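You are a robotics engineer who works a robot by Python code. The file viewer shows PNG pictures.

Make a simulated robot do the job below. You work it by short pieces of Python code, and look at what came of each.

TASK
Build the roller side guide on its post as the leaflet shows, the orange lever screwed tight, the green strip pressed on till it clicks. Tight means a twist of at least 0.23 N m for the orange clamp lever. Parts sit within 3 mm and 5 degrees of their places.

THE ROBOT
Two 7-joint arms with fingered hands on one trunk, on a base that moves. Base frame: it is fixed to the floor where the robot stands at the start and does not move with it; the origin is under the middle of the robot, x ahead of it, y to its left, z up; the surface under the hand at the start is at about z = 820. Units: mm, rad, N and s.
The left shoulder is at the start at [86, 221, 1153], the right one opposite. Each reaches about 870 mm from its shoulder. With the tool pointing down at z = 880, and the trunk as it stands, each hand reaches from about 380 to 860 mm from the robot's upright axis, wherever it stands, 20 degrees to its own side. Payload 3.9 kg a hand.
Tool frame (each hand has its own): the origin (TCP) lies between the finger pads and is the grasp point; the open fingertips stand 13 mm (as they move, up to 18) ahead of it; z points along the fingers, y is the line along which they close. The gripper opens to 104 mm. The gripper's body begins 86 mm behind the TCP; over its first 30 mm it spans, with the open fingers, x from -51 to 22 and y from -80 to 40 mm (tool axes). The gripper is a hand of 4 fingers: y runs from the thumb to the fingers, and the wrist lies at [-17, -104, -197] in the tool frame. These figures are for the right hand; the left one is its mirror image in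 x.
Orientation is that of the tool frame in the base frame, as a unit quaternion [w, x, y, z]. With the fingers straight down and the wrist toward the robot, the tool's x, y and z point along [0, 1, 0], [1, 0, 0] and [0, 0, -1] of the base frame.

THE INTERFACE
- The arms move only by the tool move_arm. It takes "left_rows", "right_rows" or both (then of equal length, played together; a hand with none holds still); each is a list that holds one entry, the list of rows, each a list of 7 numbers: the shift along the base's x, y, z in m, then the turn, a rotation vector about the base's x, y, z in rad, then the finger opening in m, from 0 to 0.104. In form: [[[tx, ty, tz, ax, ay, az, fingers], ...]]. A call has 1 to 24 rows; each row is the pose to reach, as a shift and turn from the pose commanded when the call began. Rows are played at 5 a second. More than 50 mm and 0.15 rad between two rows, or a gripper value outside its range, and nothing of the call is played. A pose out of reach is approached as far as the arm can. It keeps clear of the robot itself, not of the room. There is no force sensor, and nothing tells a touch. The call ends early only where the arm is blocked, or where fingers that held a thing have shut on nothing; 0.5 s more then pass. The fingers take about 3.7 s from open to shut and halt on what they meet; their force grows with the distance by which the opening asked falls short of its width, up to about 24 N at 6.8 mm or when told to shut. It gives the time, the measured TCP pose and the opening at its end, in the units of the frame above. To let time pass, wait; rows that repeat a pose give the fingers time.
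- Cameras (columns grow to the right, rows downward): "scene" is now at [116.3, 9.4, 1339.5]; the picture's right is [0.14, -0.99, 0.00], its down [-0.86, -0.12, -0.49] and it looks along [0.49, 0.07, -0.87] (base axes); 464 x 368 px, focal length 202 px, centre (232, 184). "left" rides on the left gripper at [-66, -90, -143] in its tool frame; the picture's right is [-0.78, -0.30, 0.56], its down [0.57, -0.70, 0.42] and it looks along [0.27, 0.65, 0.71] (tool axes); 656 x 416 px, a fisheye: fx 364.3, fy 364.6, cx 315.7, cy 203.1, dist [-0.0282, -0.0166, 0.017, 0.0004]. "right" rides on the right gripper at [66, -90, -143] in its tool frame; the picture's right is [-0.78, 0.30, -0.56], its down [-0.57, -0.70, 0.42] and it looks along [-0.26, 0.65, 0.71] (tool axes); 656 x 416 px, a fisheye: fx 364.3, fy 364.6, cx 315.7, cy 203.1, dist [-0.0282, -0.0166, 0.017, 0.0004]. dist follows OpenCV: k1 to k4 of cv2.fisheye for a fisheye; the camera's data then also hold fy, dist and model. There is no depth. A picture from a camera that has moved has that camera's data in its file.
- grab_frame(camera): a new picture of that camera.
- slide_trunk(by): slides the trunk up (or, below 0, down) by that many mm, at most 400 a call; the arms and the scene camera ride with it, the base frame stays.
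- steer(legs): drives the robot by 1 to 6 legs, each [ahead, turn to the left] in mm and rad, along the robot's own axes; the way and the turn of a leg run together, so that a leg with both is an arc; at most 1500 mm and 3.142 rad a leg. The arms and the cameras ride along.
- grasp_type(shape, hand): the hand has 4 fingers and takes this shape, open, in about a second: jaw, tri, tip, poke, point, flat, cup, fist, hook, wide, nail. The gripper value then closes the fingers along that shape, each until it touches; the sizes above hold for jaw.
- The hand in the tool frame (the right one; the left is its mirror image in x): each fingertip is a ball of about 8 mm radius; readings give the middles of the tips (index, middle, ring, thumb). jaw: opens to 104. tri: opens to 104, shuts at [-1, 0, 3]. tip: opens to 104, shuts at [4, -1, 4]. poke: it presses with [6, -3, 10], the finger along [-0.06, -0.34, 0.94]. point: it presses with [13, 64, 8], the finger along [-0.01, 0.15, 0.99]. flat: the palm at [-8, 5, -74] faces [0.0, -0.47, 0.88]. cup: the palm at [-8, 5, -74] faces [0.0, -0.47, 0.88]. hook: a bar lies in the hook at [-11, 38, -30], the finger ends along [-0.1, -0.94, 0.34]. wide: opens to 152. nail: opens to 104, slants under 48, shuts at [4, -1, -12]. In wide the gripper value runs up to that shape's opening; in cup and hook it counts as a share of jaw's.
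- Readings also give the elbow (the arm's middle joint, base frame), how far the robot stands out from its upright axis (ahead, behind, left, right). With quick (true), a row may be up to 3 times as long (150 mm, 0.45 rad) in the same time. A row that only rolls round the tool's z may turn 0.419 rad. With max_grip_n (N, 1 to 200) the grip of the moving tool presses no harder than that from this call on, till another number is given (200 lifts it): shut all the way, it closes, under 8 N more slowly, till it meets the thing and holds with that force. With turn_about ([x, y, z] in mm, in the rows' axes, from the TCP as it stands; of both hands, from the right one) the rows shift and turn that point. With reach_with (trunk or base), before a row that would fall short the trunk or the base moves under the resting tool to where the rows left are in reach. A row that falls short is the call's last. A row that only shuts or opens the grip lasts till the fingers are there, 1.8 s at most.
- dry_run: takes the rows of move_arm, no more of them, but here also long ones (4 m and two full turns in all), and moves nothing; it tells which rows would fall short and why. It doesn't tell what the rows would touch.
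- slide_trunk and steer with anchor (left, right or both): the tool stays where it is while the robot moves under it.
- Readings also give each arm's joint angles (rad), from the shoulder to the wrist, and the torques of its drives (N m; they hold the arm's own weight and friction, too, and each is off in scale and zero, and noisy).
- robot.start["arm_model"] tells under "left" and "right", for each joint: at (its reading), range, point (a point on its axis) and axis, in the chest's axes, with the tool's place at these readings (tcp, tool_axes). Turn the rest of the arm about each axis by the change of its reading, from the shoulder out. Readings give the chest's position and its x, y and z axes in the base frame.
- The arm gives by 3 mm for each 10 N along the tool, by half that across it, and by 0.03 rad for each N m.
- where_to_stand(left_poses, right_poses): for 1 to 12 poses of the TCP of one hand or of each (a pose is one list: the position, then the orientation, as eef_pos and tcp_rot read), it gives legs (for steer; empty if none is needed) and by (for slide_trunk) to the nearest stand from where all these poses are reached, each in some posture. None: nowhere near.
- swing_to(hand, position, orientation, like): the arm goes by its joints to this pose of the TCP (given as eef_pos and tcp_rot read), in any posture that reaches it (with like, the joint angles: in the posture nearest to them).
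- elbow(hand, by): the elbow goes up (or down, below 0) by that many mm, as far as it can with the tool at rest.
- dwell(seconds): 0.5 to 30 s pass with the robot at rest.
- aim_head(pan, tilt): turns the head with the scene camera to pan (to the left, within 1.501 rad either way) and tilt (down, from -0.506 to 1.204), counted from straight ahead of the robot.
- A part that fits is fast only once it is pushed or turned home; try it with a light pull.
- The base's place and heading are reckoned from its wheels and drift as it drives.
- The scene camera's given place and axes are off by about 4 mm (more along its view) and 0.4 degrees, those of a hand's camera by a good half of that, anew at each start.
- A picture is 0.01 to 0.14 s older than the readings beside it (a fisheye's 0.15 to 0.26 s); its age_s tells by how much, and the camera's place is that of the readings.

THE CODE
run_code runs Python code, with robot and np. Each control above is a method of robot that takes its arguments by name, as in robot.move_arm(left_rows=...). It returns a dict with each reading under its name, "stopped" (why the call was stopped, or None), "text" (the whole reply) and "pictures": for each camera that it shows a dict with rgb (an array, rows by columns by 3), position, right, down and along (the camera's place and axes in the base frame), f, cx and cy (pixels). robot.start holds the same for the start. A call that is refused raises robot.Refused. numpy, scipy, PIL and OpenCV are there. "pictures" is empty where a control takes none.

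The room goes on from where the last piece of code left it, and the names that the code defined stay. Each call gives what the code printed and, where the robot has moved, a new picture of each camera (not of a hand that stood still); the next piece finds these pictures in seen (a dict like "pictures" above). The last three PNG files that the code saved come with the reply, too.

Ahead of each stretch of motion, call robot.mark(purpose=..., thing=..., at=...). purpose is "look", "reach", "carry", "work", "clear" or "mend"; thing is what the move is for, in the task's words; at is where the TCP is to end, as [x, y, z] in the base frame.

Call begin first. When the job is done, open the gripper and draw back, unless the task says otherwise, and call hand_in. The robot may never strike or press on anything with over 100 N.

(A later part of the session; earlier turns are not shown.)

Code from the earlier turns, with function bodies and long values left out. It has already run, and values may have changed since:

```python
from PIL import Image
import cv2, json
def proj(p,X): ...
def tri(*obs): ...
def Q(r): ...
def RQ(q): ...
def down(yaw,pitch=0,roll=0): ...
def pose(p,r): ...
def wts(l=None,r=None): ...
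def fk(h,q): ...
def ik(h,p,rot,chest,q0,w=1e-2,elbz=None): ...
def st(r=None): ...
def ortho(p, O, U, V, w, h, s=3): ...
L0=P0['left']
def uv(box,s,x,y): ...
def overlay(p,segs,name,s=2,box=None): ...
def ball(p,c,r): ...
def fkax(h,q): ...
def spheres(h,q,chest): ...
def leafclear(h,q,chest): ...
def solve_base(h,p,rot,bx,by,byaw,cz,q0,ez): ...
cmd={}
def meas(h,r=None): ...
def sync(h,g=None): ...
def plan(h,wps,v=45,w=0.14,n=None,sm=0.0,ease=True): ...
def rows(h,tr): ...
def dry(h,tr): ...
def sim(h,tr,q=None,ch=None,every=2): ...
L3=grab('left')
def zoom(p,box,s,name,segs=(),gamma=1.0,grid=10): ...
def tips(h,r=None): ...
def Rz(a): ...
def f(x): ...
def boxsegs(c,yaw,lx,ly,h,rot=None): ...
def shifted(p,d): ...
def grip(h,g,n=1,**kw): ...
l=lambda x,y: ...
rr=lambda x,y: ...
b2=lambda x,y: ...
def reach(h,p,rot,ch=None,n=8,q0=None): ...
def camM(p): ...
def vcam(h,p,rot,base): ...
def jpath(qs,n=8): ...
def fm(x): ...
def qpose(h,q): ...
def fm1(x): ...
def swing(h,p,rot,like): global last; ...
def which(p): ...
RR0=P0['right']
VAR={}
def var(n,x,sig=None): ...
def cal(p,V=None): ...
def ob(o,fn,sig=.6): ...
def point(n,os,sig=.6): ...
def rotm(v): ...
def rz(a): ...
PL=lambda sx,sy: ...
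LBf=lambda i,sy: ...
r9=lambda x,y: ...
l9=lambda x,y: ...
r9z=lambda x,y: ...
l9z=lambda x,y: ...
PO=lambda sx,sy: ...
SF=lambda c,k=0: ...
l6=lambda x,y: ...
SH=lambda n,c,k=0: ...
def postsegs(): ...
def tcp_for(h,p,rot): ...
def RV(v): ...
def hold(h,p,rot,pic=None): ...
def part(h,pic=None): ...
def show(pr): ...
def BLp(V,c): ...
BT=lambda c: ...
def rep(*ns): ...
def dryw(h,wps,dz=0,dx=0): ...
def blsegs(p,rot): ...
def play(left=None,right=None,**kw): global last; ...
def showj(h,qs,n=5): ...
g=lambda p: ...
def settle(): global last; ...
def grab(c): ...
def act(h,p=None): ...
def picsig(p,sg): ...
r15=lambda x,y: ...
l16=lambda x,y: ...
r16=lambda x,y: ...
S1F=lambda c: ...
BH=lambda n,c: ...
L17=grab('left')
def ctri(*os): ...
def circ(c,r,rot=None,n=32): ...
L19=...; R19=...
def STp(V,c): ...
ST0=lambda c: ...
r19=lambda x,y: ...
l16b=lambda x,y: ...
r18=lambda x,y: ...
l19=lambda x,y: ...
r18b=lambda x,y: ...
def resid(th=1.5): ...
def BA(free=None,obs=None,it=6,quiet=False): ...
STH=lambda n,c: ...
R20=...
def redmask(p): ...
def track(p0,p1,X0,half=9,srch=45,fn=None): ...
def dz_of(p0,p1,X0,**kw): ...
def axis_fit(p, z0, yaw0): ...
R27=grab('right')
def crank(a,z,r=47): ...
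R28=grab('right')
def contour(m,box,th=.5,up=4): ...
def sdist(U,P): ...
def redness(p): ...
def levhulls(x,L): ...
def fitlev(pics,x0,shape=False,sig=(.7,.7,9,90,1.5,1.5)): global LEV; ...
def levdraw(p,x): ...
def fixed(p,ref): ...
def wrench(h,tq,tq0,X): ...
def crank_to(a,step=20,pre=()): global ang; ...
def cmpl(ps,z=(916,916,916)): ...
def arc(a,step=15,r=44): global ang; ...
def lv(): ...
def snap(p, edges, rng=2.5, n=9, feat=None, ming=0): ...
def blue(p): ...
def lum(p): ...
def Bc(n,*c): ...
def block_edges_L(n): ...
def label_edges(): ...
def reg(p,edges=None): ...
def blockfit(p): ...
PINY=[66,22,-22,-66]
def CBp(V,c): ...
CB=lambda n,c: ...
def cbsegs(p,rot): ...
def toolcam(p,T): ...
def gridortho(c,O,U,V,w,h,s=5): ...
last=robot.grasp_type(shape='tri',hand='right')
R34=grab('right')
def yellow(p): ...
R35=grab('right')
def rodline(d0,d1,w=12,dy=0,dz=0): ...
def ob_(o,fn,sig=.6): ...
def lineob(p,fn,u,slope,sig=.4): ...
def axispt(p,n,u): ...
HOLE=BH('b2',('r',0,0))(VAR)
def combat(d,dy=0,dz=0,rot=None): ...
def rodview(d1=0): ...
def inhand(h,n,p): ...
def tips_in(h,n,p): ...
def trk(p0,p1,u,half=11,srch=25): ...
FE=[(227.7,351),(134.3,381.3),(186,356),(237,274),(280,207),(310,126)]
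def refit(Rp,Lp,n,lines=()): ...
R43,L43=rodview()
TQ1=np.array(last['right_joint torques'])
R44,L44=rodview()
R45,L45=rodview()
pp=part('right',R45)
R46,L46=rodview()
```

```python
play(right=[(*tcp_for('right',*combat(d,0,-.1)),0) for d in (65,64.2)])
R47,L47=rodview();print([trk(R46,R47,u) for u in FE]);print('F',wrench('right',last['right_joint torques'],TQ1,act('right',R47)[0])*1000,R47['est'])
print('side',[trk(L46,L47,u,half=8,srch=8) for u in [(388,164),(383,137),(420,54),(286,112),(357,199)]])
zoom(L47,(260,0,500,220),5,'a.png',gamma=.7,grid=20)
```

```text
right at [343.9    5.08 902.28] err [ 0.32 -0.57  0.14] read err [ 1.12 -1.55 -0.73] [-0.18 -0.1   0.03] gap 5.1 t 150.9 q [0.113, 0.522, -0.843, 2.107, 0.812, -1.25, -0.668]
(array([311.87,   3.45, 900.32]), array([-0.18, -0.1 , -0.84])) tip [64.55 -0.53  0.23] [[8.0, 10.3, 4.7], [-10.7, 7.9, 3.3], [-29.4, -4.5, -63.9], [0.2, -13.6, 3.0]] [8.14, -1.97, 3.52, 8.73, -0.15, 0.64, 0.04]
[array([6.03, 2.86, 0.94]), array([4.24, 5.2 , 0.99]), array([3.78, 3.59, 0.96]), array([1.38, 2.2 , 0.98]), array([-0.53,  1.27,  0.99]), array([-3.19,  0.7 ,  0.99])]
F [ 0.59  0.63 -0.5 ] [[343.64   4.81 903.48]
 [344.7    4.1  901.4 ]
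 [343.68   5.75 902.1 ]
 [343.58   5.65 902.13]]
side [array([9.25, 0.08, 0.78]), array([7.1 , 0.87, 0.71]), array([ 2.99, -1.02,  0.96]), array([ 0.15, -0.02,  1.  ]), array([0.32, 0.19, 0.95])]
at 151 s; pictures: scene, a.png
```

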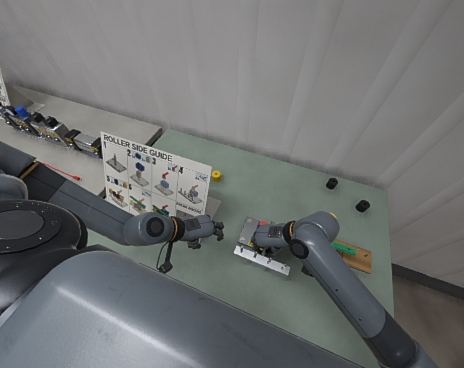

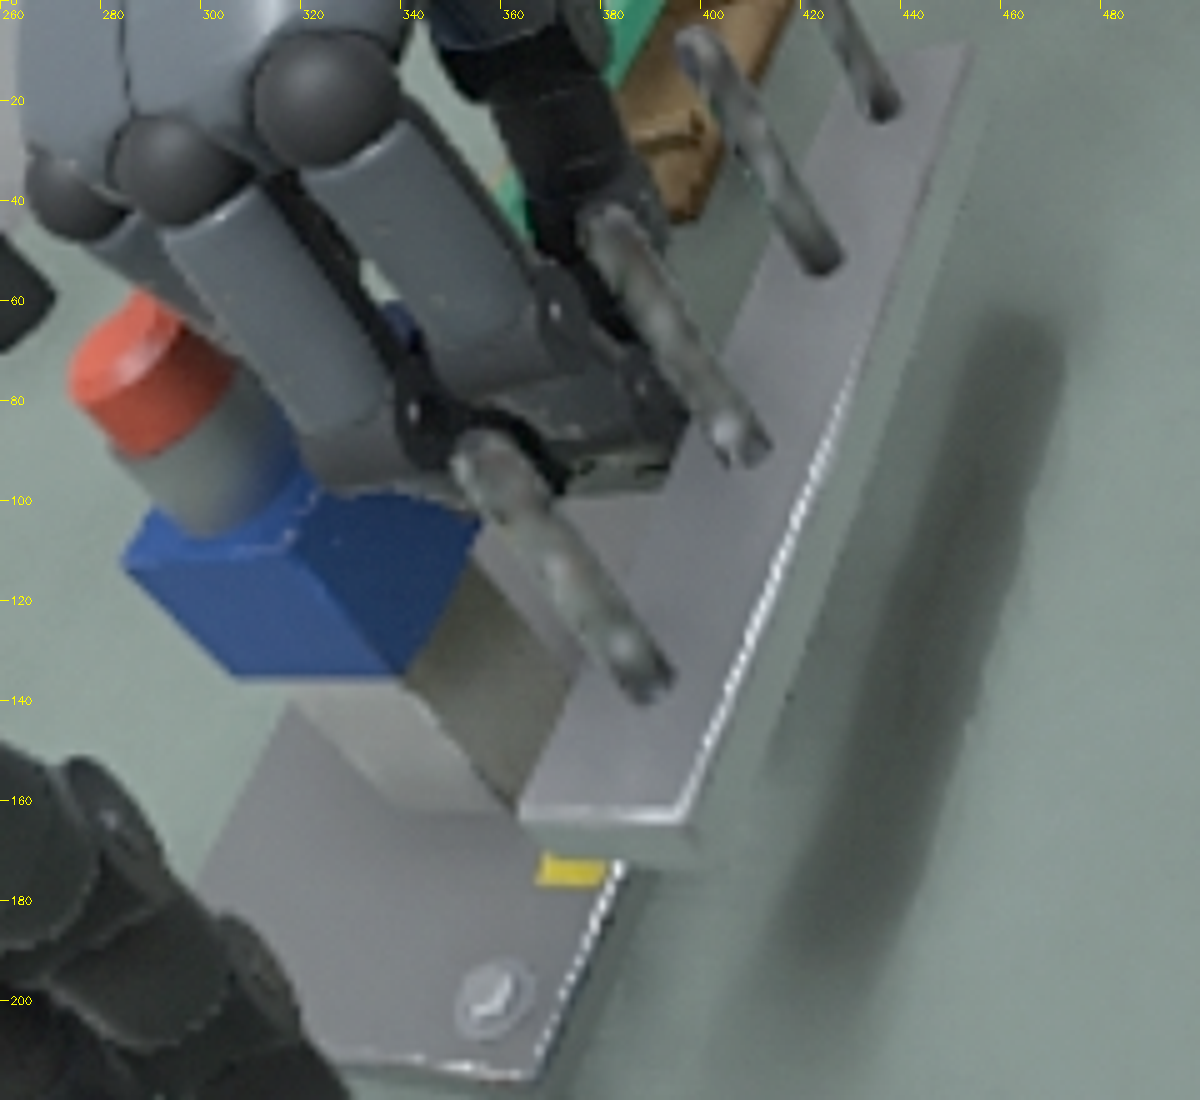

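```python
play(right=[(*tcp_for('right',*combat(d,-.2,-.8)),0) for d in (67,69.3)]);settle()
R48,L48=rodview();print('F',wrench('right',last['right_joint torques'],TQ1,act('right',R48)[0])*1000)
zoom(L48,(300,0,480,200),6,'a.png',gamma=.7,grid=20)
zoom(R48,(230,280,490,416),5,'b.png',gamma=.7,grid=20)
```

```text
right at [347.67   4.77 902.27] err [-1.01 -0.6   0.83] read err [-1.47 -1.27  0.47] [-0.11  0.06  0.07] gap 5.1 t 151.6 q [0.124, 0.52, -0.838, 2.096, 0.824, -1.251, -0.672]
(array([315.44,   3.14, 900.27]), array([-0.1 ,  0.06, -0.88])) tip [68.1  -0.85 -0.21] [[8.0, 10.3, 4.7], [-10.7, 7.9, 3.3], [-29.4, -4.5, -63.9], [0.2, -13.6, 3.0]] [10.01, -1.42, 5.2, 8.06, -0.91, 1.01, -0.16]
F [-3.34  0.93  0.33]
at 152 s; pictures: scene, right, a.png, b.png
```

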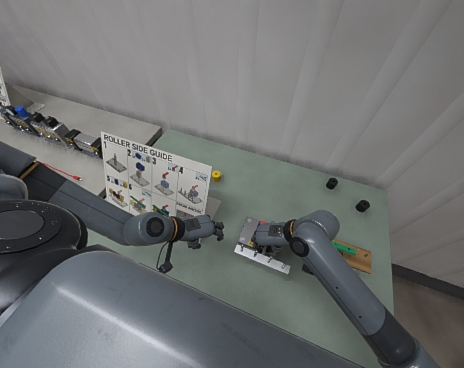

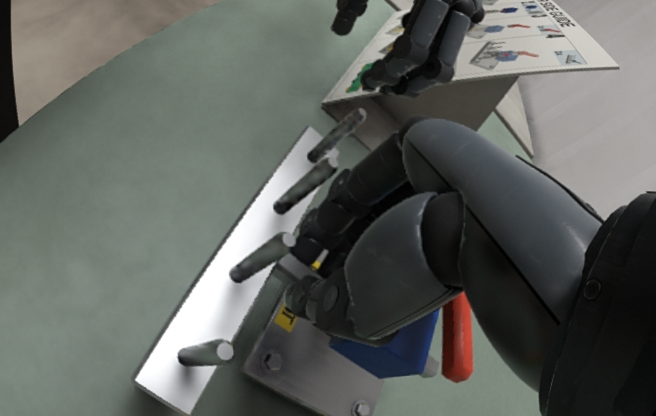

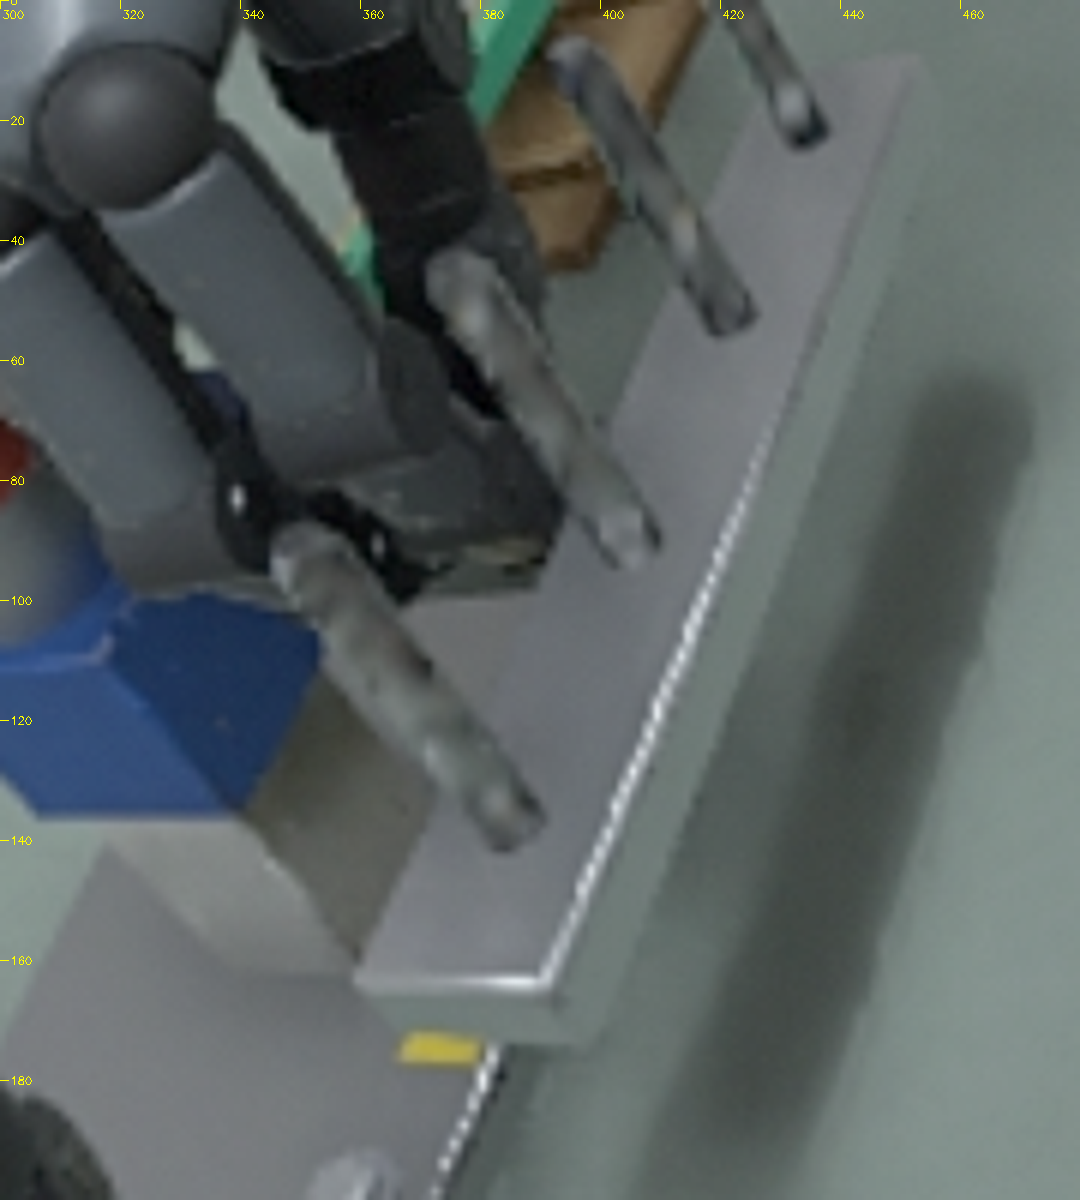

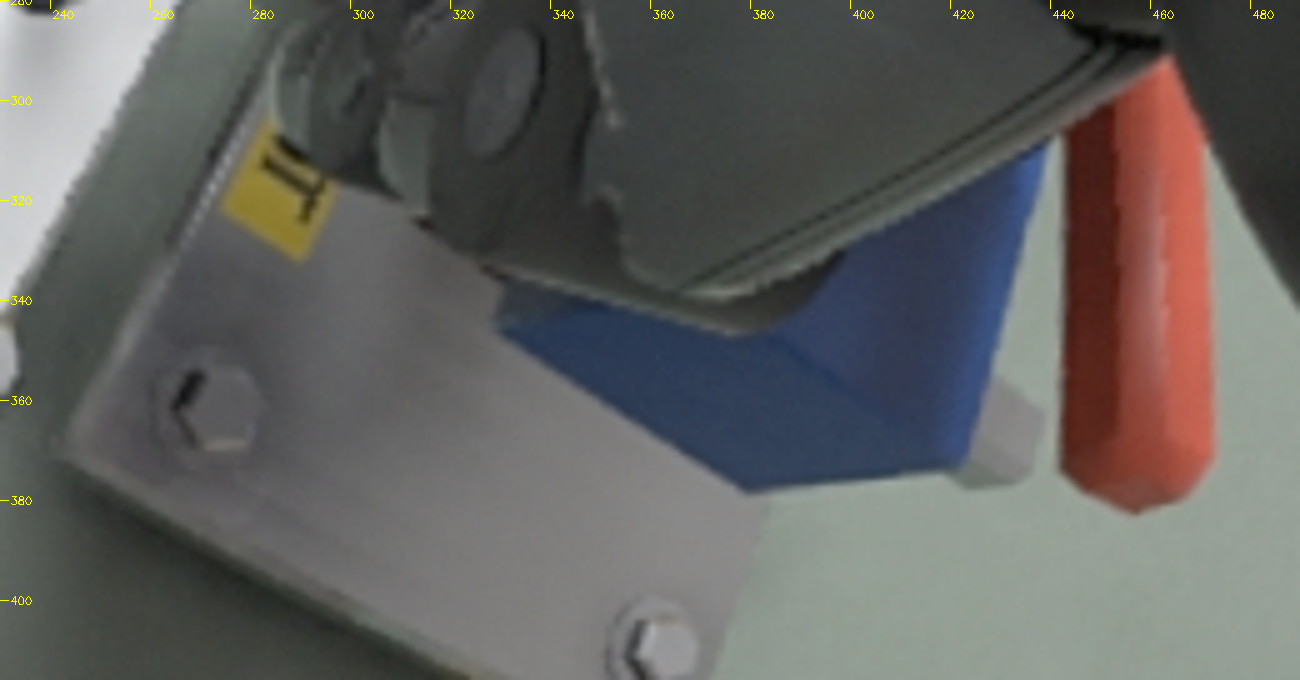

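```python
def dark(p): a=np.asarray(p['rgb']).astype(float);return 1-a[...,1]/np.maximum(cv2.medianBlur(a[...,1].astype('uint8'),121),1)
def yel(p): a=np.asarray(p['rgb']).astype(float);return ((a[...,0]+a[...,1])/2-a[...,2])/((a[...,0]+a[...,1])/2+5)
def cylhull(c,r,h,rot=None):
    rot=rot or Rz(0);return np.array(c)+rot.apply(np.vstack([circ([0,0,0],r-.8,n=48),circ([0,0,.8],r,n=48),circ([0,0,h-.8],r,n=48),circ([0,0,h],r-.8,n=48)]))
def fitcyl(pics,x0,feat,th,sig=(30,30,.5,9,9,.01,.01),pad=9):
    x0=np.array(x0,float);D=[]
    for p in pics:
        c=cal(p);U=proj(c,cylhull(x0[:3],x0[3],x0[4]));P=contour(feat(p),[*(U.min(0)-pad),*(U.max(0)+pad)],th);P=P[np.abs(sdist(U,P))<pad-2];D.append((c,P))
    def f(v): H=cylhull(v[:3],v[3],v[4],RV([v[5],v[6],0]));return np.concatenate([sdist(proj(c,H),P) for c,P in D])
    v=x0.copy()
    for i in range(25):
        r0=f(v);J=np.array([(f(v+.02*e)-r0)/.02 for e in np.eye(7)]).T;sc=max(.5,3*.7**i);w=1/(1+(r0/sc)**2)*.5
        A=np.vstack([J*w[:,None],np.diag(1/np.array(sig))]);v=v-np.linalg.lstsq(A,np.r_[r0*w,(v-x0)/sig],rcond=None)[0]
    return v,round(float(np.median(np.abs(f(v)))),2)
ROL={};ims=[]
for n,pics,ft,th in [('blk1',[R27,RR0,L19,L0],dark,.38),('blk2',[R19,R20,RR0],dark,.38),('yel2',[RR0,L19,L17],yel,.4),('yel1',[L0,L3,R34,R28,R35],yel,.4)]:
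    v,e=fitcyl(pics,[*VAR[n][:2],819.6,18,36,0,0],ft,th);ROL[n]=v;print(n,v,e)
    u=proj(cal(pics[0]),v[:3]+[0,0,18])[0].astype(int);ims.append(zoom(cal(pics[0]),(u[0]-35,u[1]-35,u[0]+35,u[1]+35),5,None,[cylhull(v[:3],v[3],v[4])],gamma=.6))
Image.fromarray(np.hstack(ims)).save('a.png')
p0=cmd['right'][0]
for ya in (0,15):
  for n,y in (('blk1',25),('blk2',-19),('yel2',-63)):
    g=ROL[n][:3]+[0,0,28]
    print(n,ya,dryw('right',[(p0+[0,0,90],cmd['right'][1]),(g+[0,0,100],down(ya)),(g,down(ya)),(g+[0,0,170],down(ya)),([315,y,1000],down(ya)),([315,y,925],down(ya))]))
```

```text
blk1 [ 748.2  -185.71  819.53   18.83   36.6    -0.      0.  ] 0.15
blk2 [ 680.63 -311.73  819.37   18.75   37.22   -0.     -0.  ] 0.33
yel2 [ 570.73 -194.17  819.58   18.49   36.97    0.      0.  ] 0.29
yel1 [597.98 289.86 819.55  18.25  37.1    0.     0.  ] 0.25
blk1 0 every row is in reach
blk2 0 every row is in reach
yel2 0 right hand would fall short: row 6 (row 6: the arm would meet the robot's body; short by 12.0 mm and 0.0 rad; another posture of the arm reaches the last pose; with reach
blk1 15 right hand would fall short: row 4 (row 4: the arm is stretched; short by 6.0 mm and 0.0 rad; another posture of the arm reaches the last pose; with reach_with the robot 
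blk2 15 every row is in reach
yel2 15 right hand would fall short: row 6 (row 6: the arm would meet the robot's body; short by 41.0 mm and 0.0 rad; another posture of the arm reaches the last pose; with reach
at 152 s; pictures: scene, a.png
```

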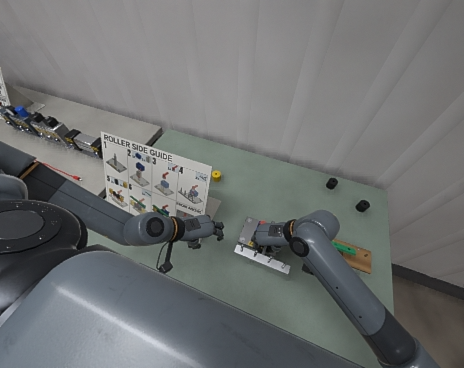

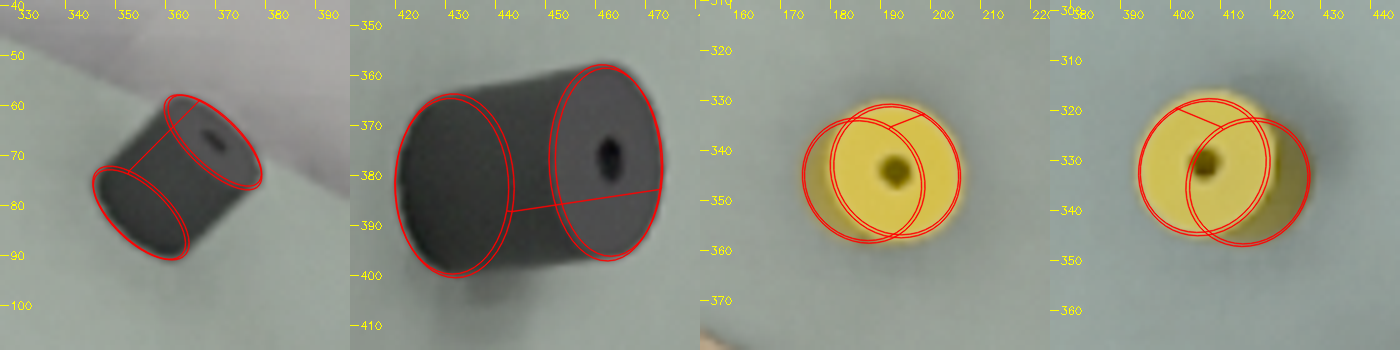

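```python
robot.mark(purpose='clear',thing='pin bar (roller rail)',at=[348,5,990])
play(right=[(cmd['right'][0]+[-.6,0,-.8],cmd['right'][1],0)][:0]+[(cmd['right'][0],cmd['right'][1],26)])
L49=fixed(grab('left'),L19);print('side',[trk(L48,L49,u,half=8,srch=14) for u in [(390,164),(384,137),(420,54),(286,112)]],last['right_fingertips'])
def rollgrasp(h,n,ya,pi=0,ro=0):
    r_=down(ya,pi,ro);sx=1 if h=='right' else -1
    return np.r_[ROL[n][:2],846.5]-r_.apply([-.8*sx,-.5,3.5]),r_
g,rg=rollgrasp('right','blk2',25)
p0=cmd['right'][0]+[-1,0,0]
tr=plan('right',[(p0+[0,0,95],None,30),([470,-130,1000],down(65),58),(g+[0,0,90],rg),(g+[0,0,45],)],sm=.6)
tr=[(p0+[0,0,8],cmd['right'][1],26)]+tr+[(g+[0,0,z],rg,56) for z in (26,11,3,0)]
print([t[0].round().tolist() for t in tr[:6]],len(tr));d=dry('right',tr);print(d)
zoom(L49,(300,0,480,200),4,'a.png',gamma=.7,grid=20)
```

```text
right at [349.21   4.73 901.36] err [ 0.54 -0.64 -0.08] read err [ 0.23  0.33 -0.83] [-0.16  0.01  0.05] gap 26.2 t 153.5 q [0.126, 0.518, -0.836, 2.091, 0.827, -1.251, -0.675]
side [array([0.33, 3.02, 0.93]), array([0.01, 1.42, 0.78]), array([1.01, 1.32, 0.95]), array([ 0.06, -0.18,  1.  ])] [[9.3, 21.6, 3.6], [-11.3, 21.6, 3.9], [-29.5, -6.4, -54.3], [-0.2, -21.9, 2.8]]
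[[348.0, 5.0, 909.0], [348.0, 5.0, 926.0], [350.0, 4.0, 968.0], [362.0, -11.0, 993.0], [389.0, -41.0, 998.0], [419.0, -74.0, 999.0]] 20
every row is in reach
right fingertips at the last pose, as now bent (base frame): [[696.0, -294.0, 846.0], [704.0, -312.0, 846.0], [687.0, -341.0, 905.0], [661.0, -320.0, 847.0]]
at 154 s; pictures: scene, right, a.png
```

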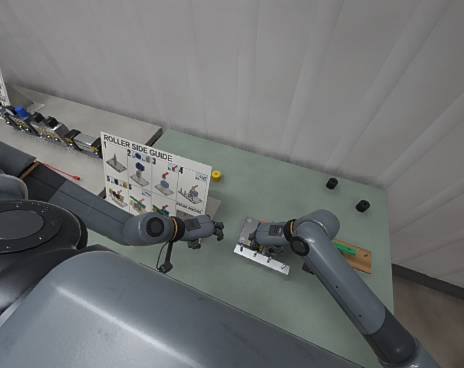

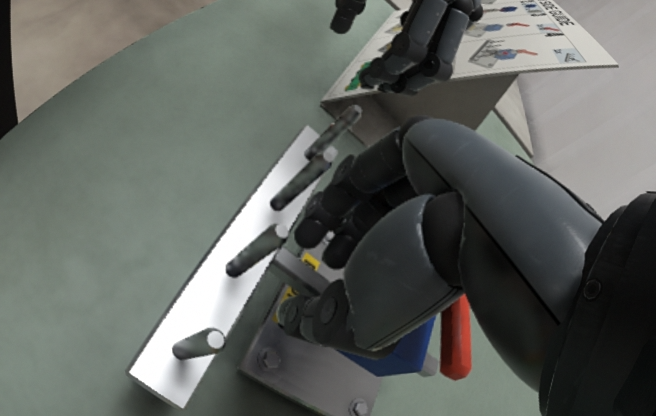

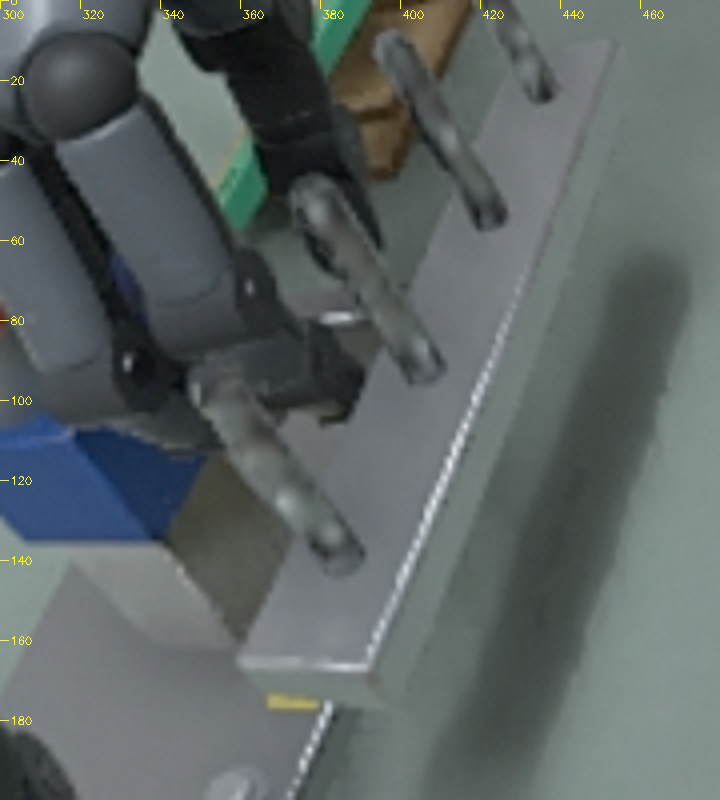

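```python
R49=grab('right')
robot.mark(purpose='reach',thing='black roller',at=g.tolist())
ok=play(right=tr)
R50=grab('right');L50=fixed(grab('left'),L19)
zoom(L50,(270,0,470,190),6,'a.png',gamma=.7)
zoom(R49,(115,95,375,416),4,'b.png',gamma=.7,grid=20)
zoom(cal(R50),(240,190,400,350),4,'c.png',[cylhull(ROL['blk2'][:3],18.7,36.5)],gamma=.6)
```

```text
right at [ 681.6  -311.32  850.3 ] err [ 0.85 -0.53  0.3 ] read err [ 2.05 -0.71 -0.3 ] [ 0.14 -0.24 -0.05] gap 56.5 t 157.8 q [0.562, 0.45, -0.274, 0.923, 0.862, -0.819, -0.487]
at 158 s; pictures: scene, right, a.png, b.png, c.png
```

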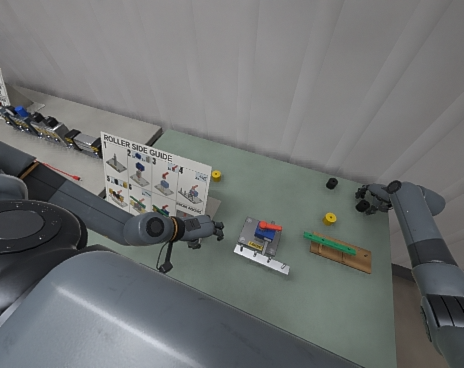

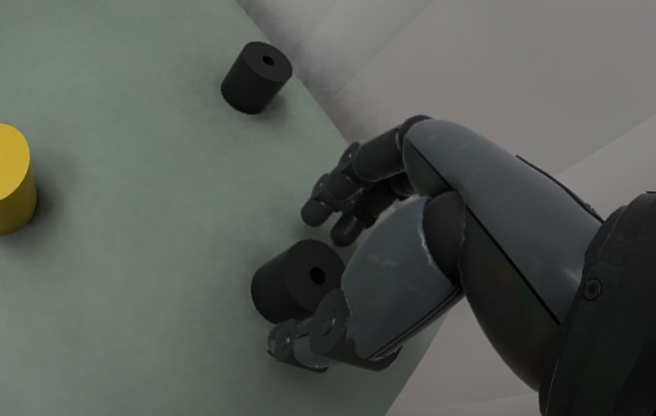

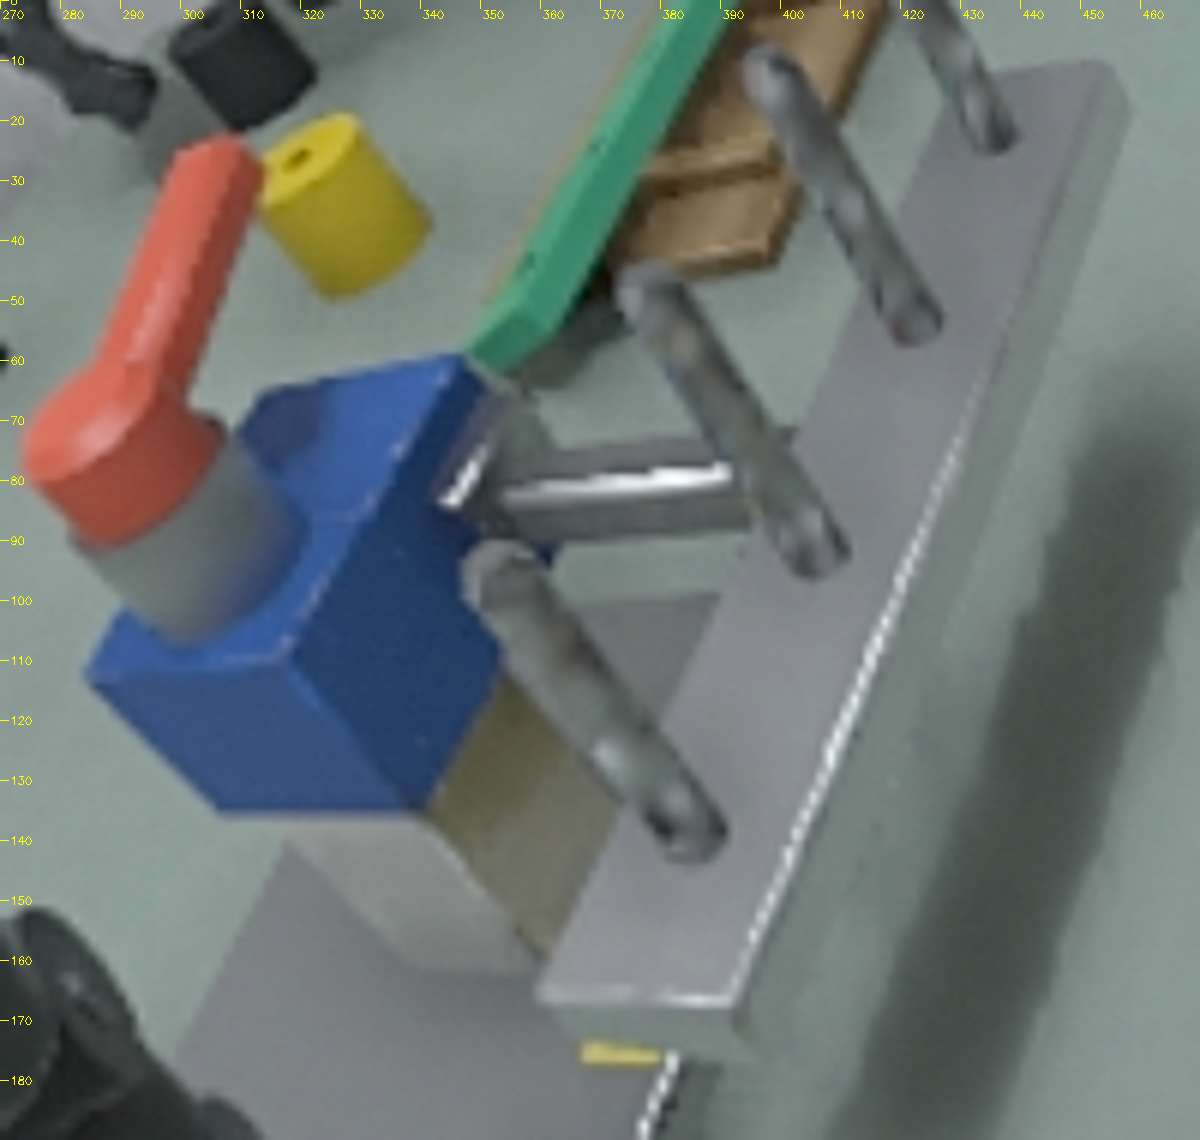

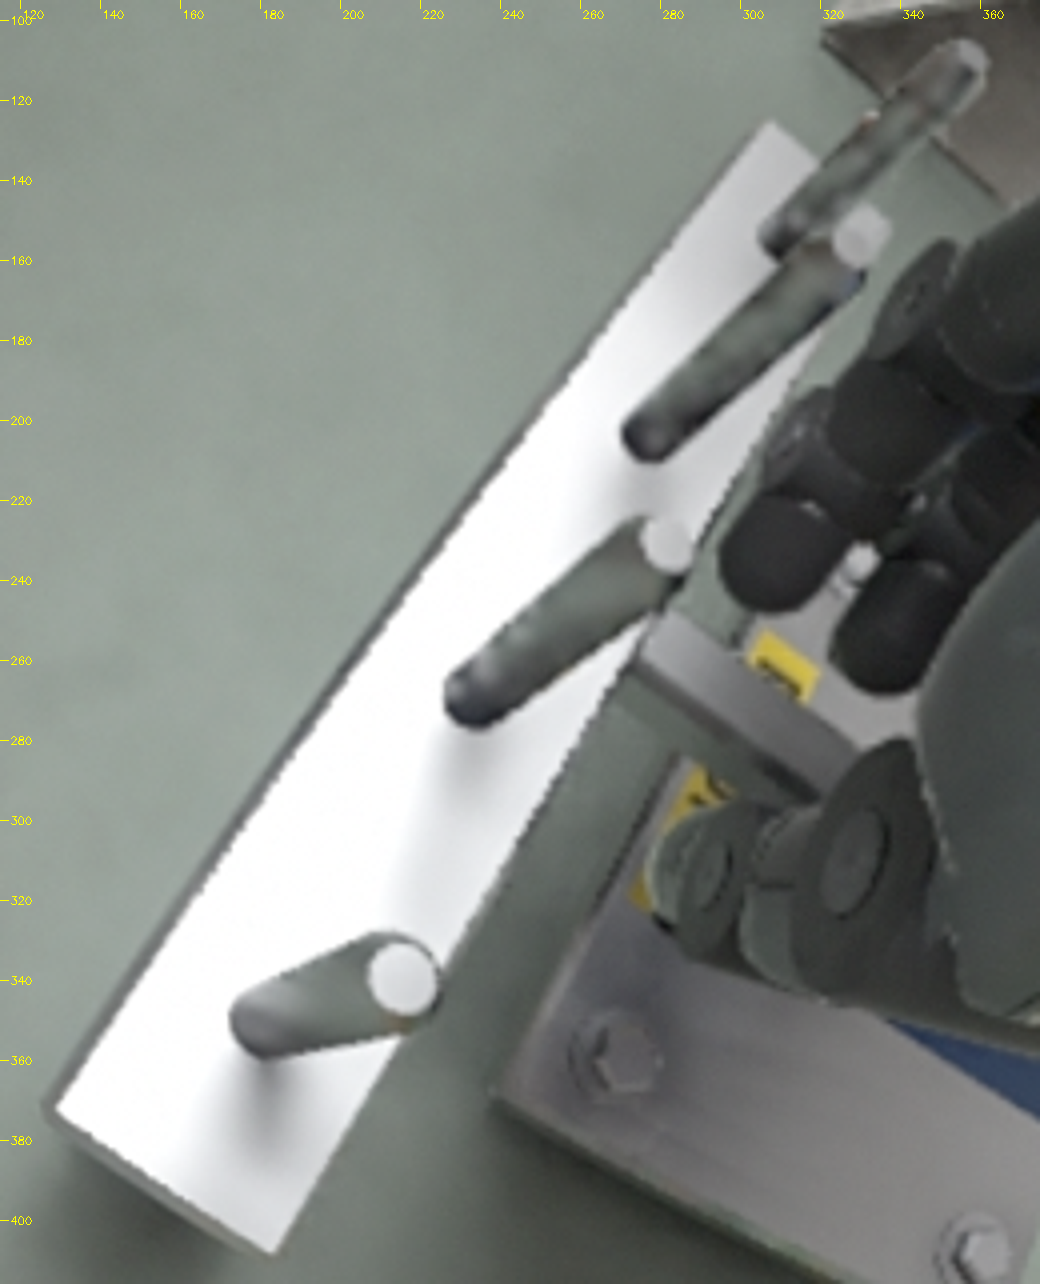

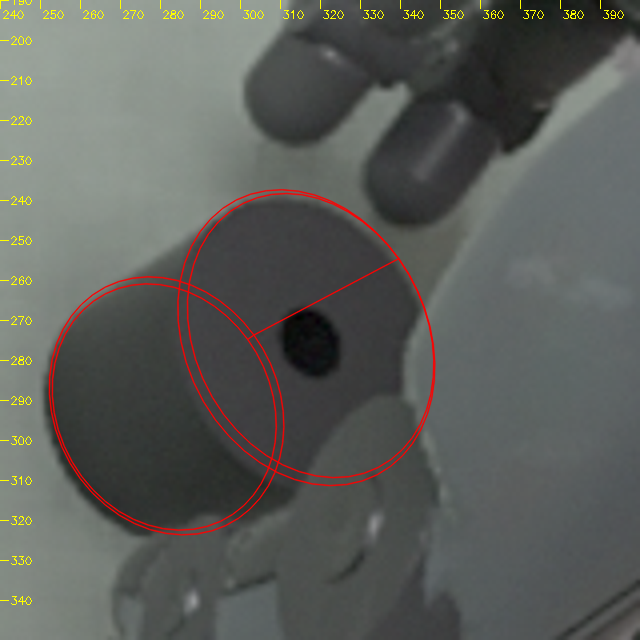

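```python
var('cs',[315,3,898,0,-1.5,-.7]);pn='pic%d'%id(R49);var(pn,np.zeros(3),.5);O=[]
for u,c in [((966,60),('pt',0)),((857,238),('pt',1)),((665,543),('pt',2)),((402,979),('pt',3)),((783,236),('pb',0)),((650,433),('pb',1)),((478,695),('pb',2)),((268,1017),('pb',3)),((772,117),(-1,1)),((51,1109),(-1,-1)),((274,1257),(1,-1))]: O.append(ob_((R49,*uv((115,95),4,*u)),CB('cs',c),.5 if c[0]=='pt' else .9))
for u,c in [((492,566),('pt',0)),((639,282),('pt',1)),((765,57),('pt',2)),((692,832),('pb',0)),((820,554),('pb',1)),((917,325),('pb',2)),((997,138),('pb',3)),((533,994),(1,1)),((734,1003),(-1,1)),((1109,58),(-1,-1))]: O.append(ob_((L50,*uv((270,0),6,*u)),CB('cs',c),.8))
sd=BA(['cs',pn],O);rep('cs');print(VAR[pn])
def pin(i,z=0,n='cs'): return VAR[n][:3]+rotm(VAR[n][3:])@[0,PINY[i],z]
print([pin(i,45.8) for i in range(4)], 'collar front',VAR['cs'][:3]+rotm(VAR['cs'][3:])@[60.8,0,-6],HOLE)
grip('right',0,max_grip_n=13);print(last['right_fingertips'])
R51=grab('right');RB=np.r_[ROL['blk2'][:2],819.6];hold('right',RB,Rz(25),R51)
def rollat(h,i,z,ya,d=(0,0)):
    v=VAR['cs'][3:];return tcp_for(h,pin(i,z)+[d[0],d[1],0],RV([v[0],v[1],0])*Rz(ya))
pe,re=rollat('right',2,55,150)
tr=plan('right',[(g+[-5,0,70],),([480,-200,1005],down(85)),(pe+[5,-25,25],down(142)),(pe,re)],sm=.9);print(len(tr));d=dry('right',tr);print(d)
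robot.mark(purpose='carry',thing='black roller',at=rollat('right',2,0,150)[0].tolist())
def rollview(h,i,Lref=None):
    settle();o='left' if h=='right' else 'right'
    Hp=grab(h);Op=fixed(grab(o),Lref if Lref is not None else L19);pp=part(h,Hp);print(show(pp),'off',pp[0]-pin(i,pp[0][2]-pin(i)[2]),last[h+'_fingertips'],last[h+'_joint torques'])
    sg=[circ(pp[0],18.6,pp[1]),circ(pp[0]+pp[1].apply([0,0,36]),18.6,pp[1]),circ(pp[0]+pp[1].apply([0,0,36]),4.5,pp[1])]+[(circ(pin(k,z),r_),(0,255,255)) for k in range(4) for z,r_ in ((0,3.8),(45.8,2.8))]
    ims=[]
    for c in (cal(Hp),Op):
        u=proj(c,pin(i,45))[0].astype(int);ims.append(zoom(c,(u[0]-68,u[1]-80,u[0]+68,u[1]+80),5,None,sg,gamma=.6))
    Image.fromarray(np.hstack(ims)).save('a.png');return Hp,Op
if d.startswith('every'):
    play(right=tr);R52,L52=rollview('right',2)
```

```text
rms [('r', 1.6), ('n', 0.8)]
cs [314.5    4.61 899.11  -0.03  -1.1   -1.04] [0.3  0.32 0.3  0.13 0.21 0.09]
[-0.43 -0.35 -0.26]
[array([314.82,  70.63, 944.88]), array([314.02,  26.63, 944.9 ]), array([313.23, -17.36, 944.91]), array([312.43, -61.35, 944.93])] collar front [375.4    3.5  894.28] [383.34   2.94 894.54]
right at [ 682.01 -311.18  849.61] err [ 1.26 -0.39 -0.39] read err [ 2.05 -0.91 -0.8 ] [ 0.06 -0.28 -0.08] gap 27.9 t 159.9 q [0.562, 0.449, -0.274, 0.922, 0.86, -0.817, -0.487]
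[[9.1, 21.3, 3.6], [-11.2, 18.6, 3.1], [-31.3, -7.4, -59.3], [-0.1, -25.4, 4.0]]
19
every row is in reach
right fingertips at the last pose, as now bent (base frame): [[289.0, -14.0, 980.0], [300.0, 2.0, 981.0], [331.0, 5.0, 1045.0], [333.0, -29.0, 981.0]]
right at [311.32 -16.25 984.98] err [0.08 0.28 0.89] read err [-0.64  0.52  1.31] [-0.12  0.05  0.09] gap 26.7 t 164.2 q [0.449, 0.565, -0.848, 2.159, 1.389, -1.74, -1.25]
(array([313.07, -17.18, 955.03]), array([ -1.41,  -0.22, 149.96])) off [0.04 0.17 0.01] [[9.1, 21.3, 3.6], [-11.2, 18.6, 3.1], [-29.7, -4.5, -64.2], [-0.1, -25.4, 4.0]] [10.62, 0.08, 5.15, 5.59, 0.03, 0.14, -0.03]
at 165 s; pictures: scene, right, a.png
```

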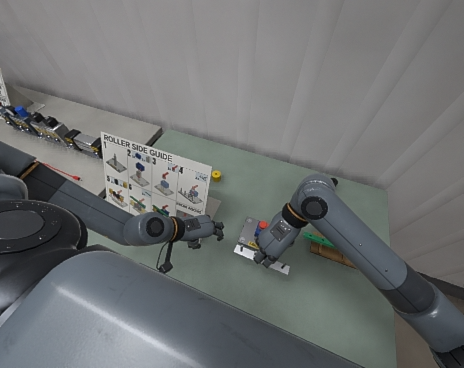

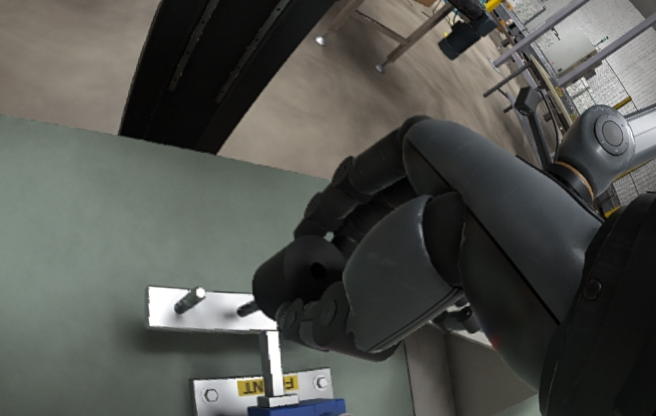

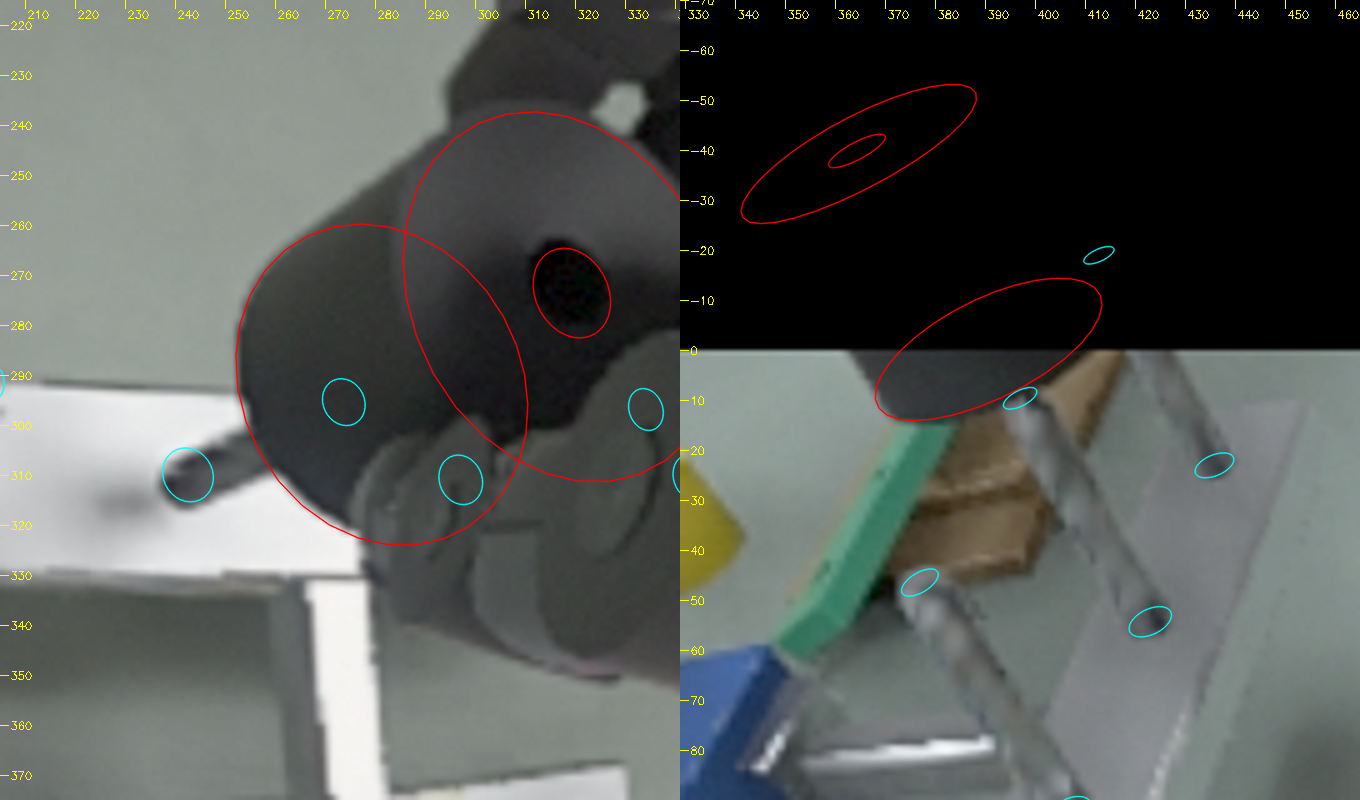

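```python
D2=(.5,-.2)
play(right=[(*rollat('right',2,z,150,D2),0) for z in (50,45,41,38)])
R53=grab('right');L53=fixed(grab('left'),L19);print(trk(R52,R53,(318,272)),trk(R52,R53,(256,275)),last['right_joint torques'],[trk(L52,L53,u,half=8,srch=8) for u in [(392,167),(385,139),(376,47)]])
Image.fromarray(np.hstack([zoom(R53,(200,215,340,375),4,None,gamma=.6),zoom(L53,(330,0,470,160),4,None,gamma=.6)])).save('a.png')
```

```text
right at [312.38 -16.69 967.52] err [0.32 0.05 0.42] read err [0.44 0.34 1.  ] [-0.14  0.1  -0.08] gap 26.7 t 165.9 q [0.435, 0.567, -0.871, 2.128, 1.363, -1.712, -1.288]
[ 0.02 -0.03  0.99] [ 0.04 -0.06  1.  ] [10.37, -0.61, 4.84, 6.23, -0.01, 0.18, 0.01] [array([-0.56,  0.33,  0.93]), array([-0.11,  0.82,  0.9 ]), array([-0.12,  0.24,  0.97])]
at 166 s; pictures: scene, right, a.png
```

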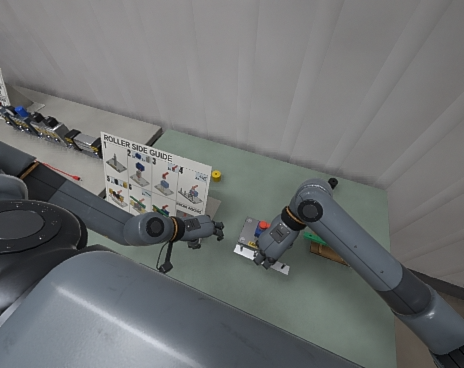

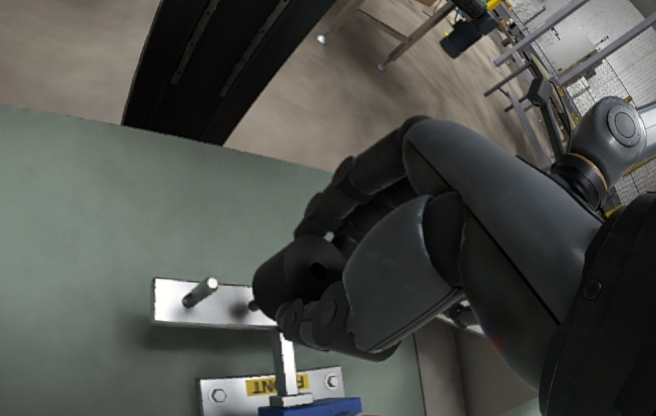

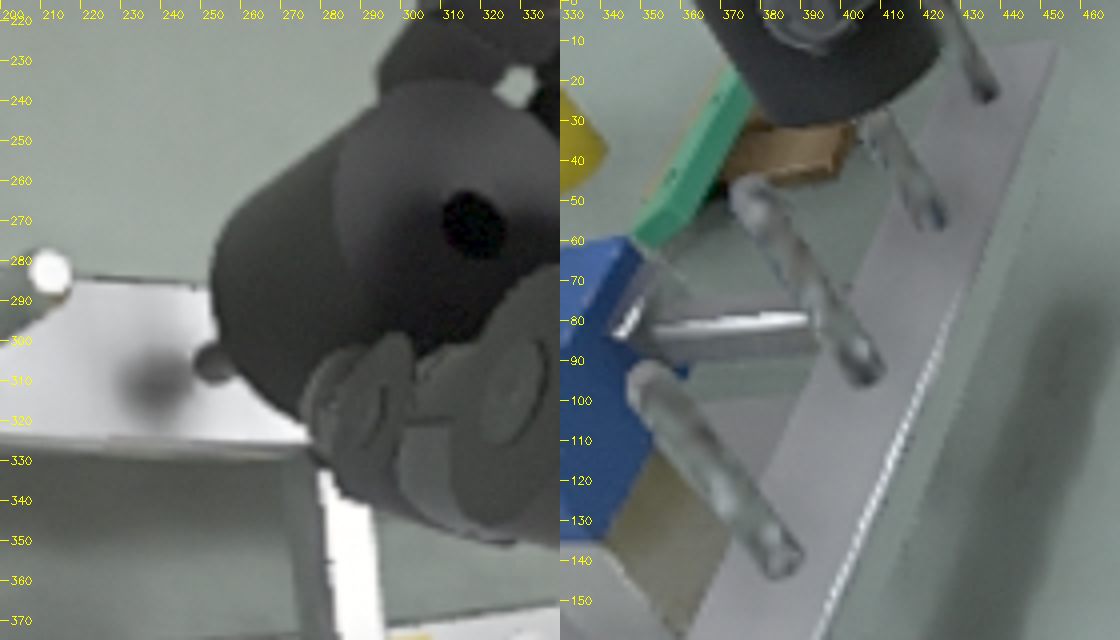

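```python
play(right=[(*rollat('right',2,z,150,(.6,-.3)),0) for z in (29,18,8,2.5,0.3)])
R54=grab('right');print(trk(R53,R54,(256,275)),last['right_joint torques'])
robot.mark(purpose='clear',thing='black roller',at=(cmd['right'][0]+[0,0,70]).tolist())
grip('right',48);L54=fixed(grab('left'),L19);R54=grab('right')
v,e=fitcyl([R27,RR0,L19,L0,R51],ROL['blk1'],dark,.38);print(v,e);ROL['blk1']=v
g,rg=rollgrasp('right','blk1',-3)
p0=cmd['right'][0]
tr=plan('right',[(p0+[0,0,65],),([470,-150,1005],down(70),56),(g+[-15,0,85],rg),(g+[-3,0,45],)],sm=.6)
tr+=[(g+[0,0,z],rg,56) for z in (26,11,3,0)]
print([t[0].round().tolist() for t in tr[:6]],len(tr));d=dry('right',tr);print(d)
Image.fromarray(np.hstack([zoom(R54,(200,195,380,375),4,None,gamma=.6),zoom(L54,(330,0,470,180),4,None,gamma=.6)])).save('a.png')
```

```text
right at [313.41 -16.43 929.84] err [0.52 0.43 0.43] read err [-0.19 -0.34  0.7 ] [-0.04  0.1  -0.04] gap 26.4 t 167.2 q [0.415, 0.557, -0.925, 2.046, 1.307, -1.653, -1.363]
[-1.12  2.24  0.95] [10.28, 0.19, 5.0, 6.46, -0.02, 0.08, -0.01]
right at [313.46 -16.32 929.81] err [0.57 0.55 0.41] read err [-0.19 -0.24  0.6 ] [-0.1   0.05 -0.13] gap 47.2 t 168.6 q [0.415, 0.557, -0.925, 2.046, 1.307, -1.651, -1.361]
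[ 748.29 -185.97  819.1    18.76   37.     -0.      0.  ] 0.18
[[313.0, -17.0, 953.0], [317.0, -21.0, 986.0], [330.0, -31.0, 995.0], [345.0, -44.0, 997.0], [361.0, -58.0, 998.0], [377.0, -71.0, 999.0]] 27
every row is in reach
right fingertips at the last pose, as now bent (base frame): [[781.0, -177.0, 845.0], [779.0, -198.0, 846.0], [740.0, -215.0, 905.0], [716.0, -184.0, 847.0]]
at 169 s; pictures: scene, right, a.png
```

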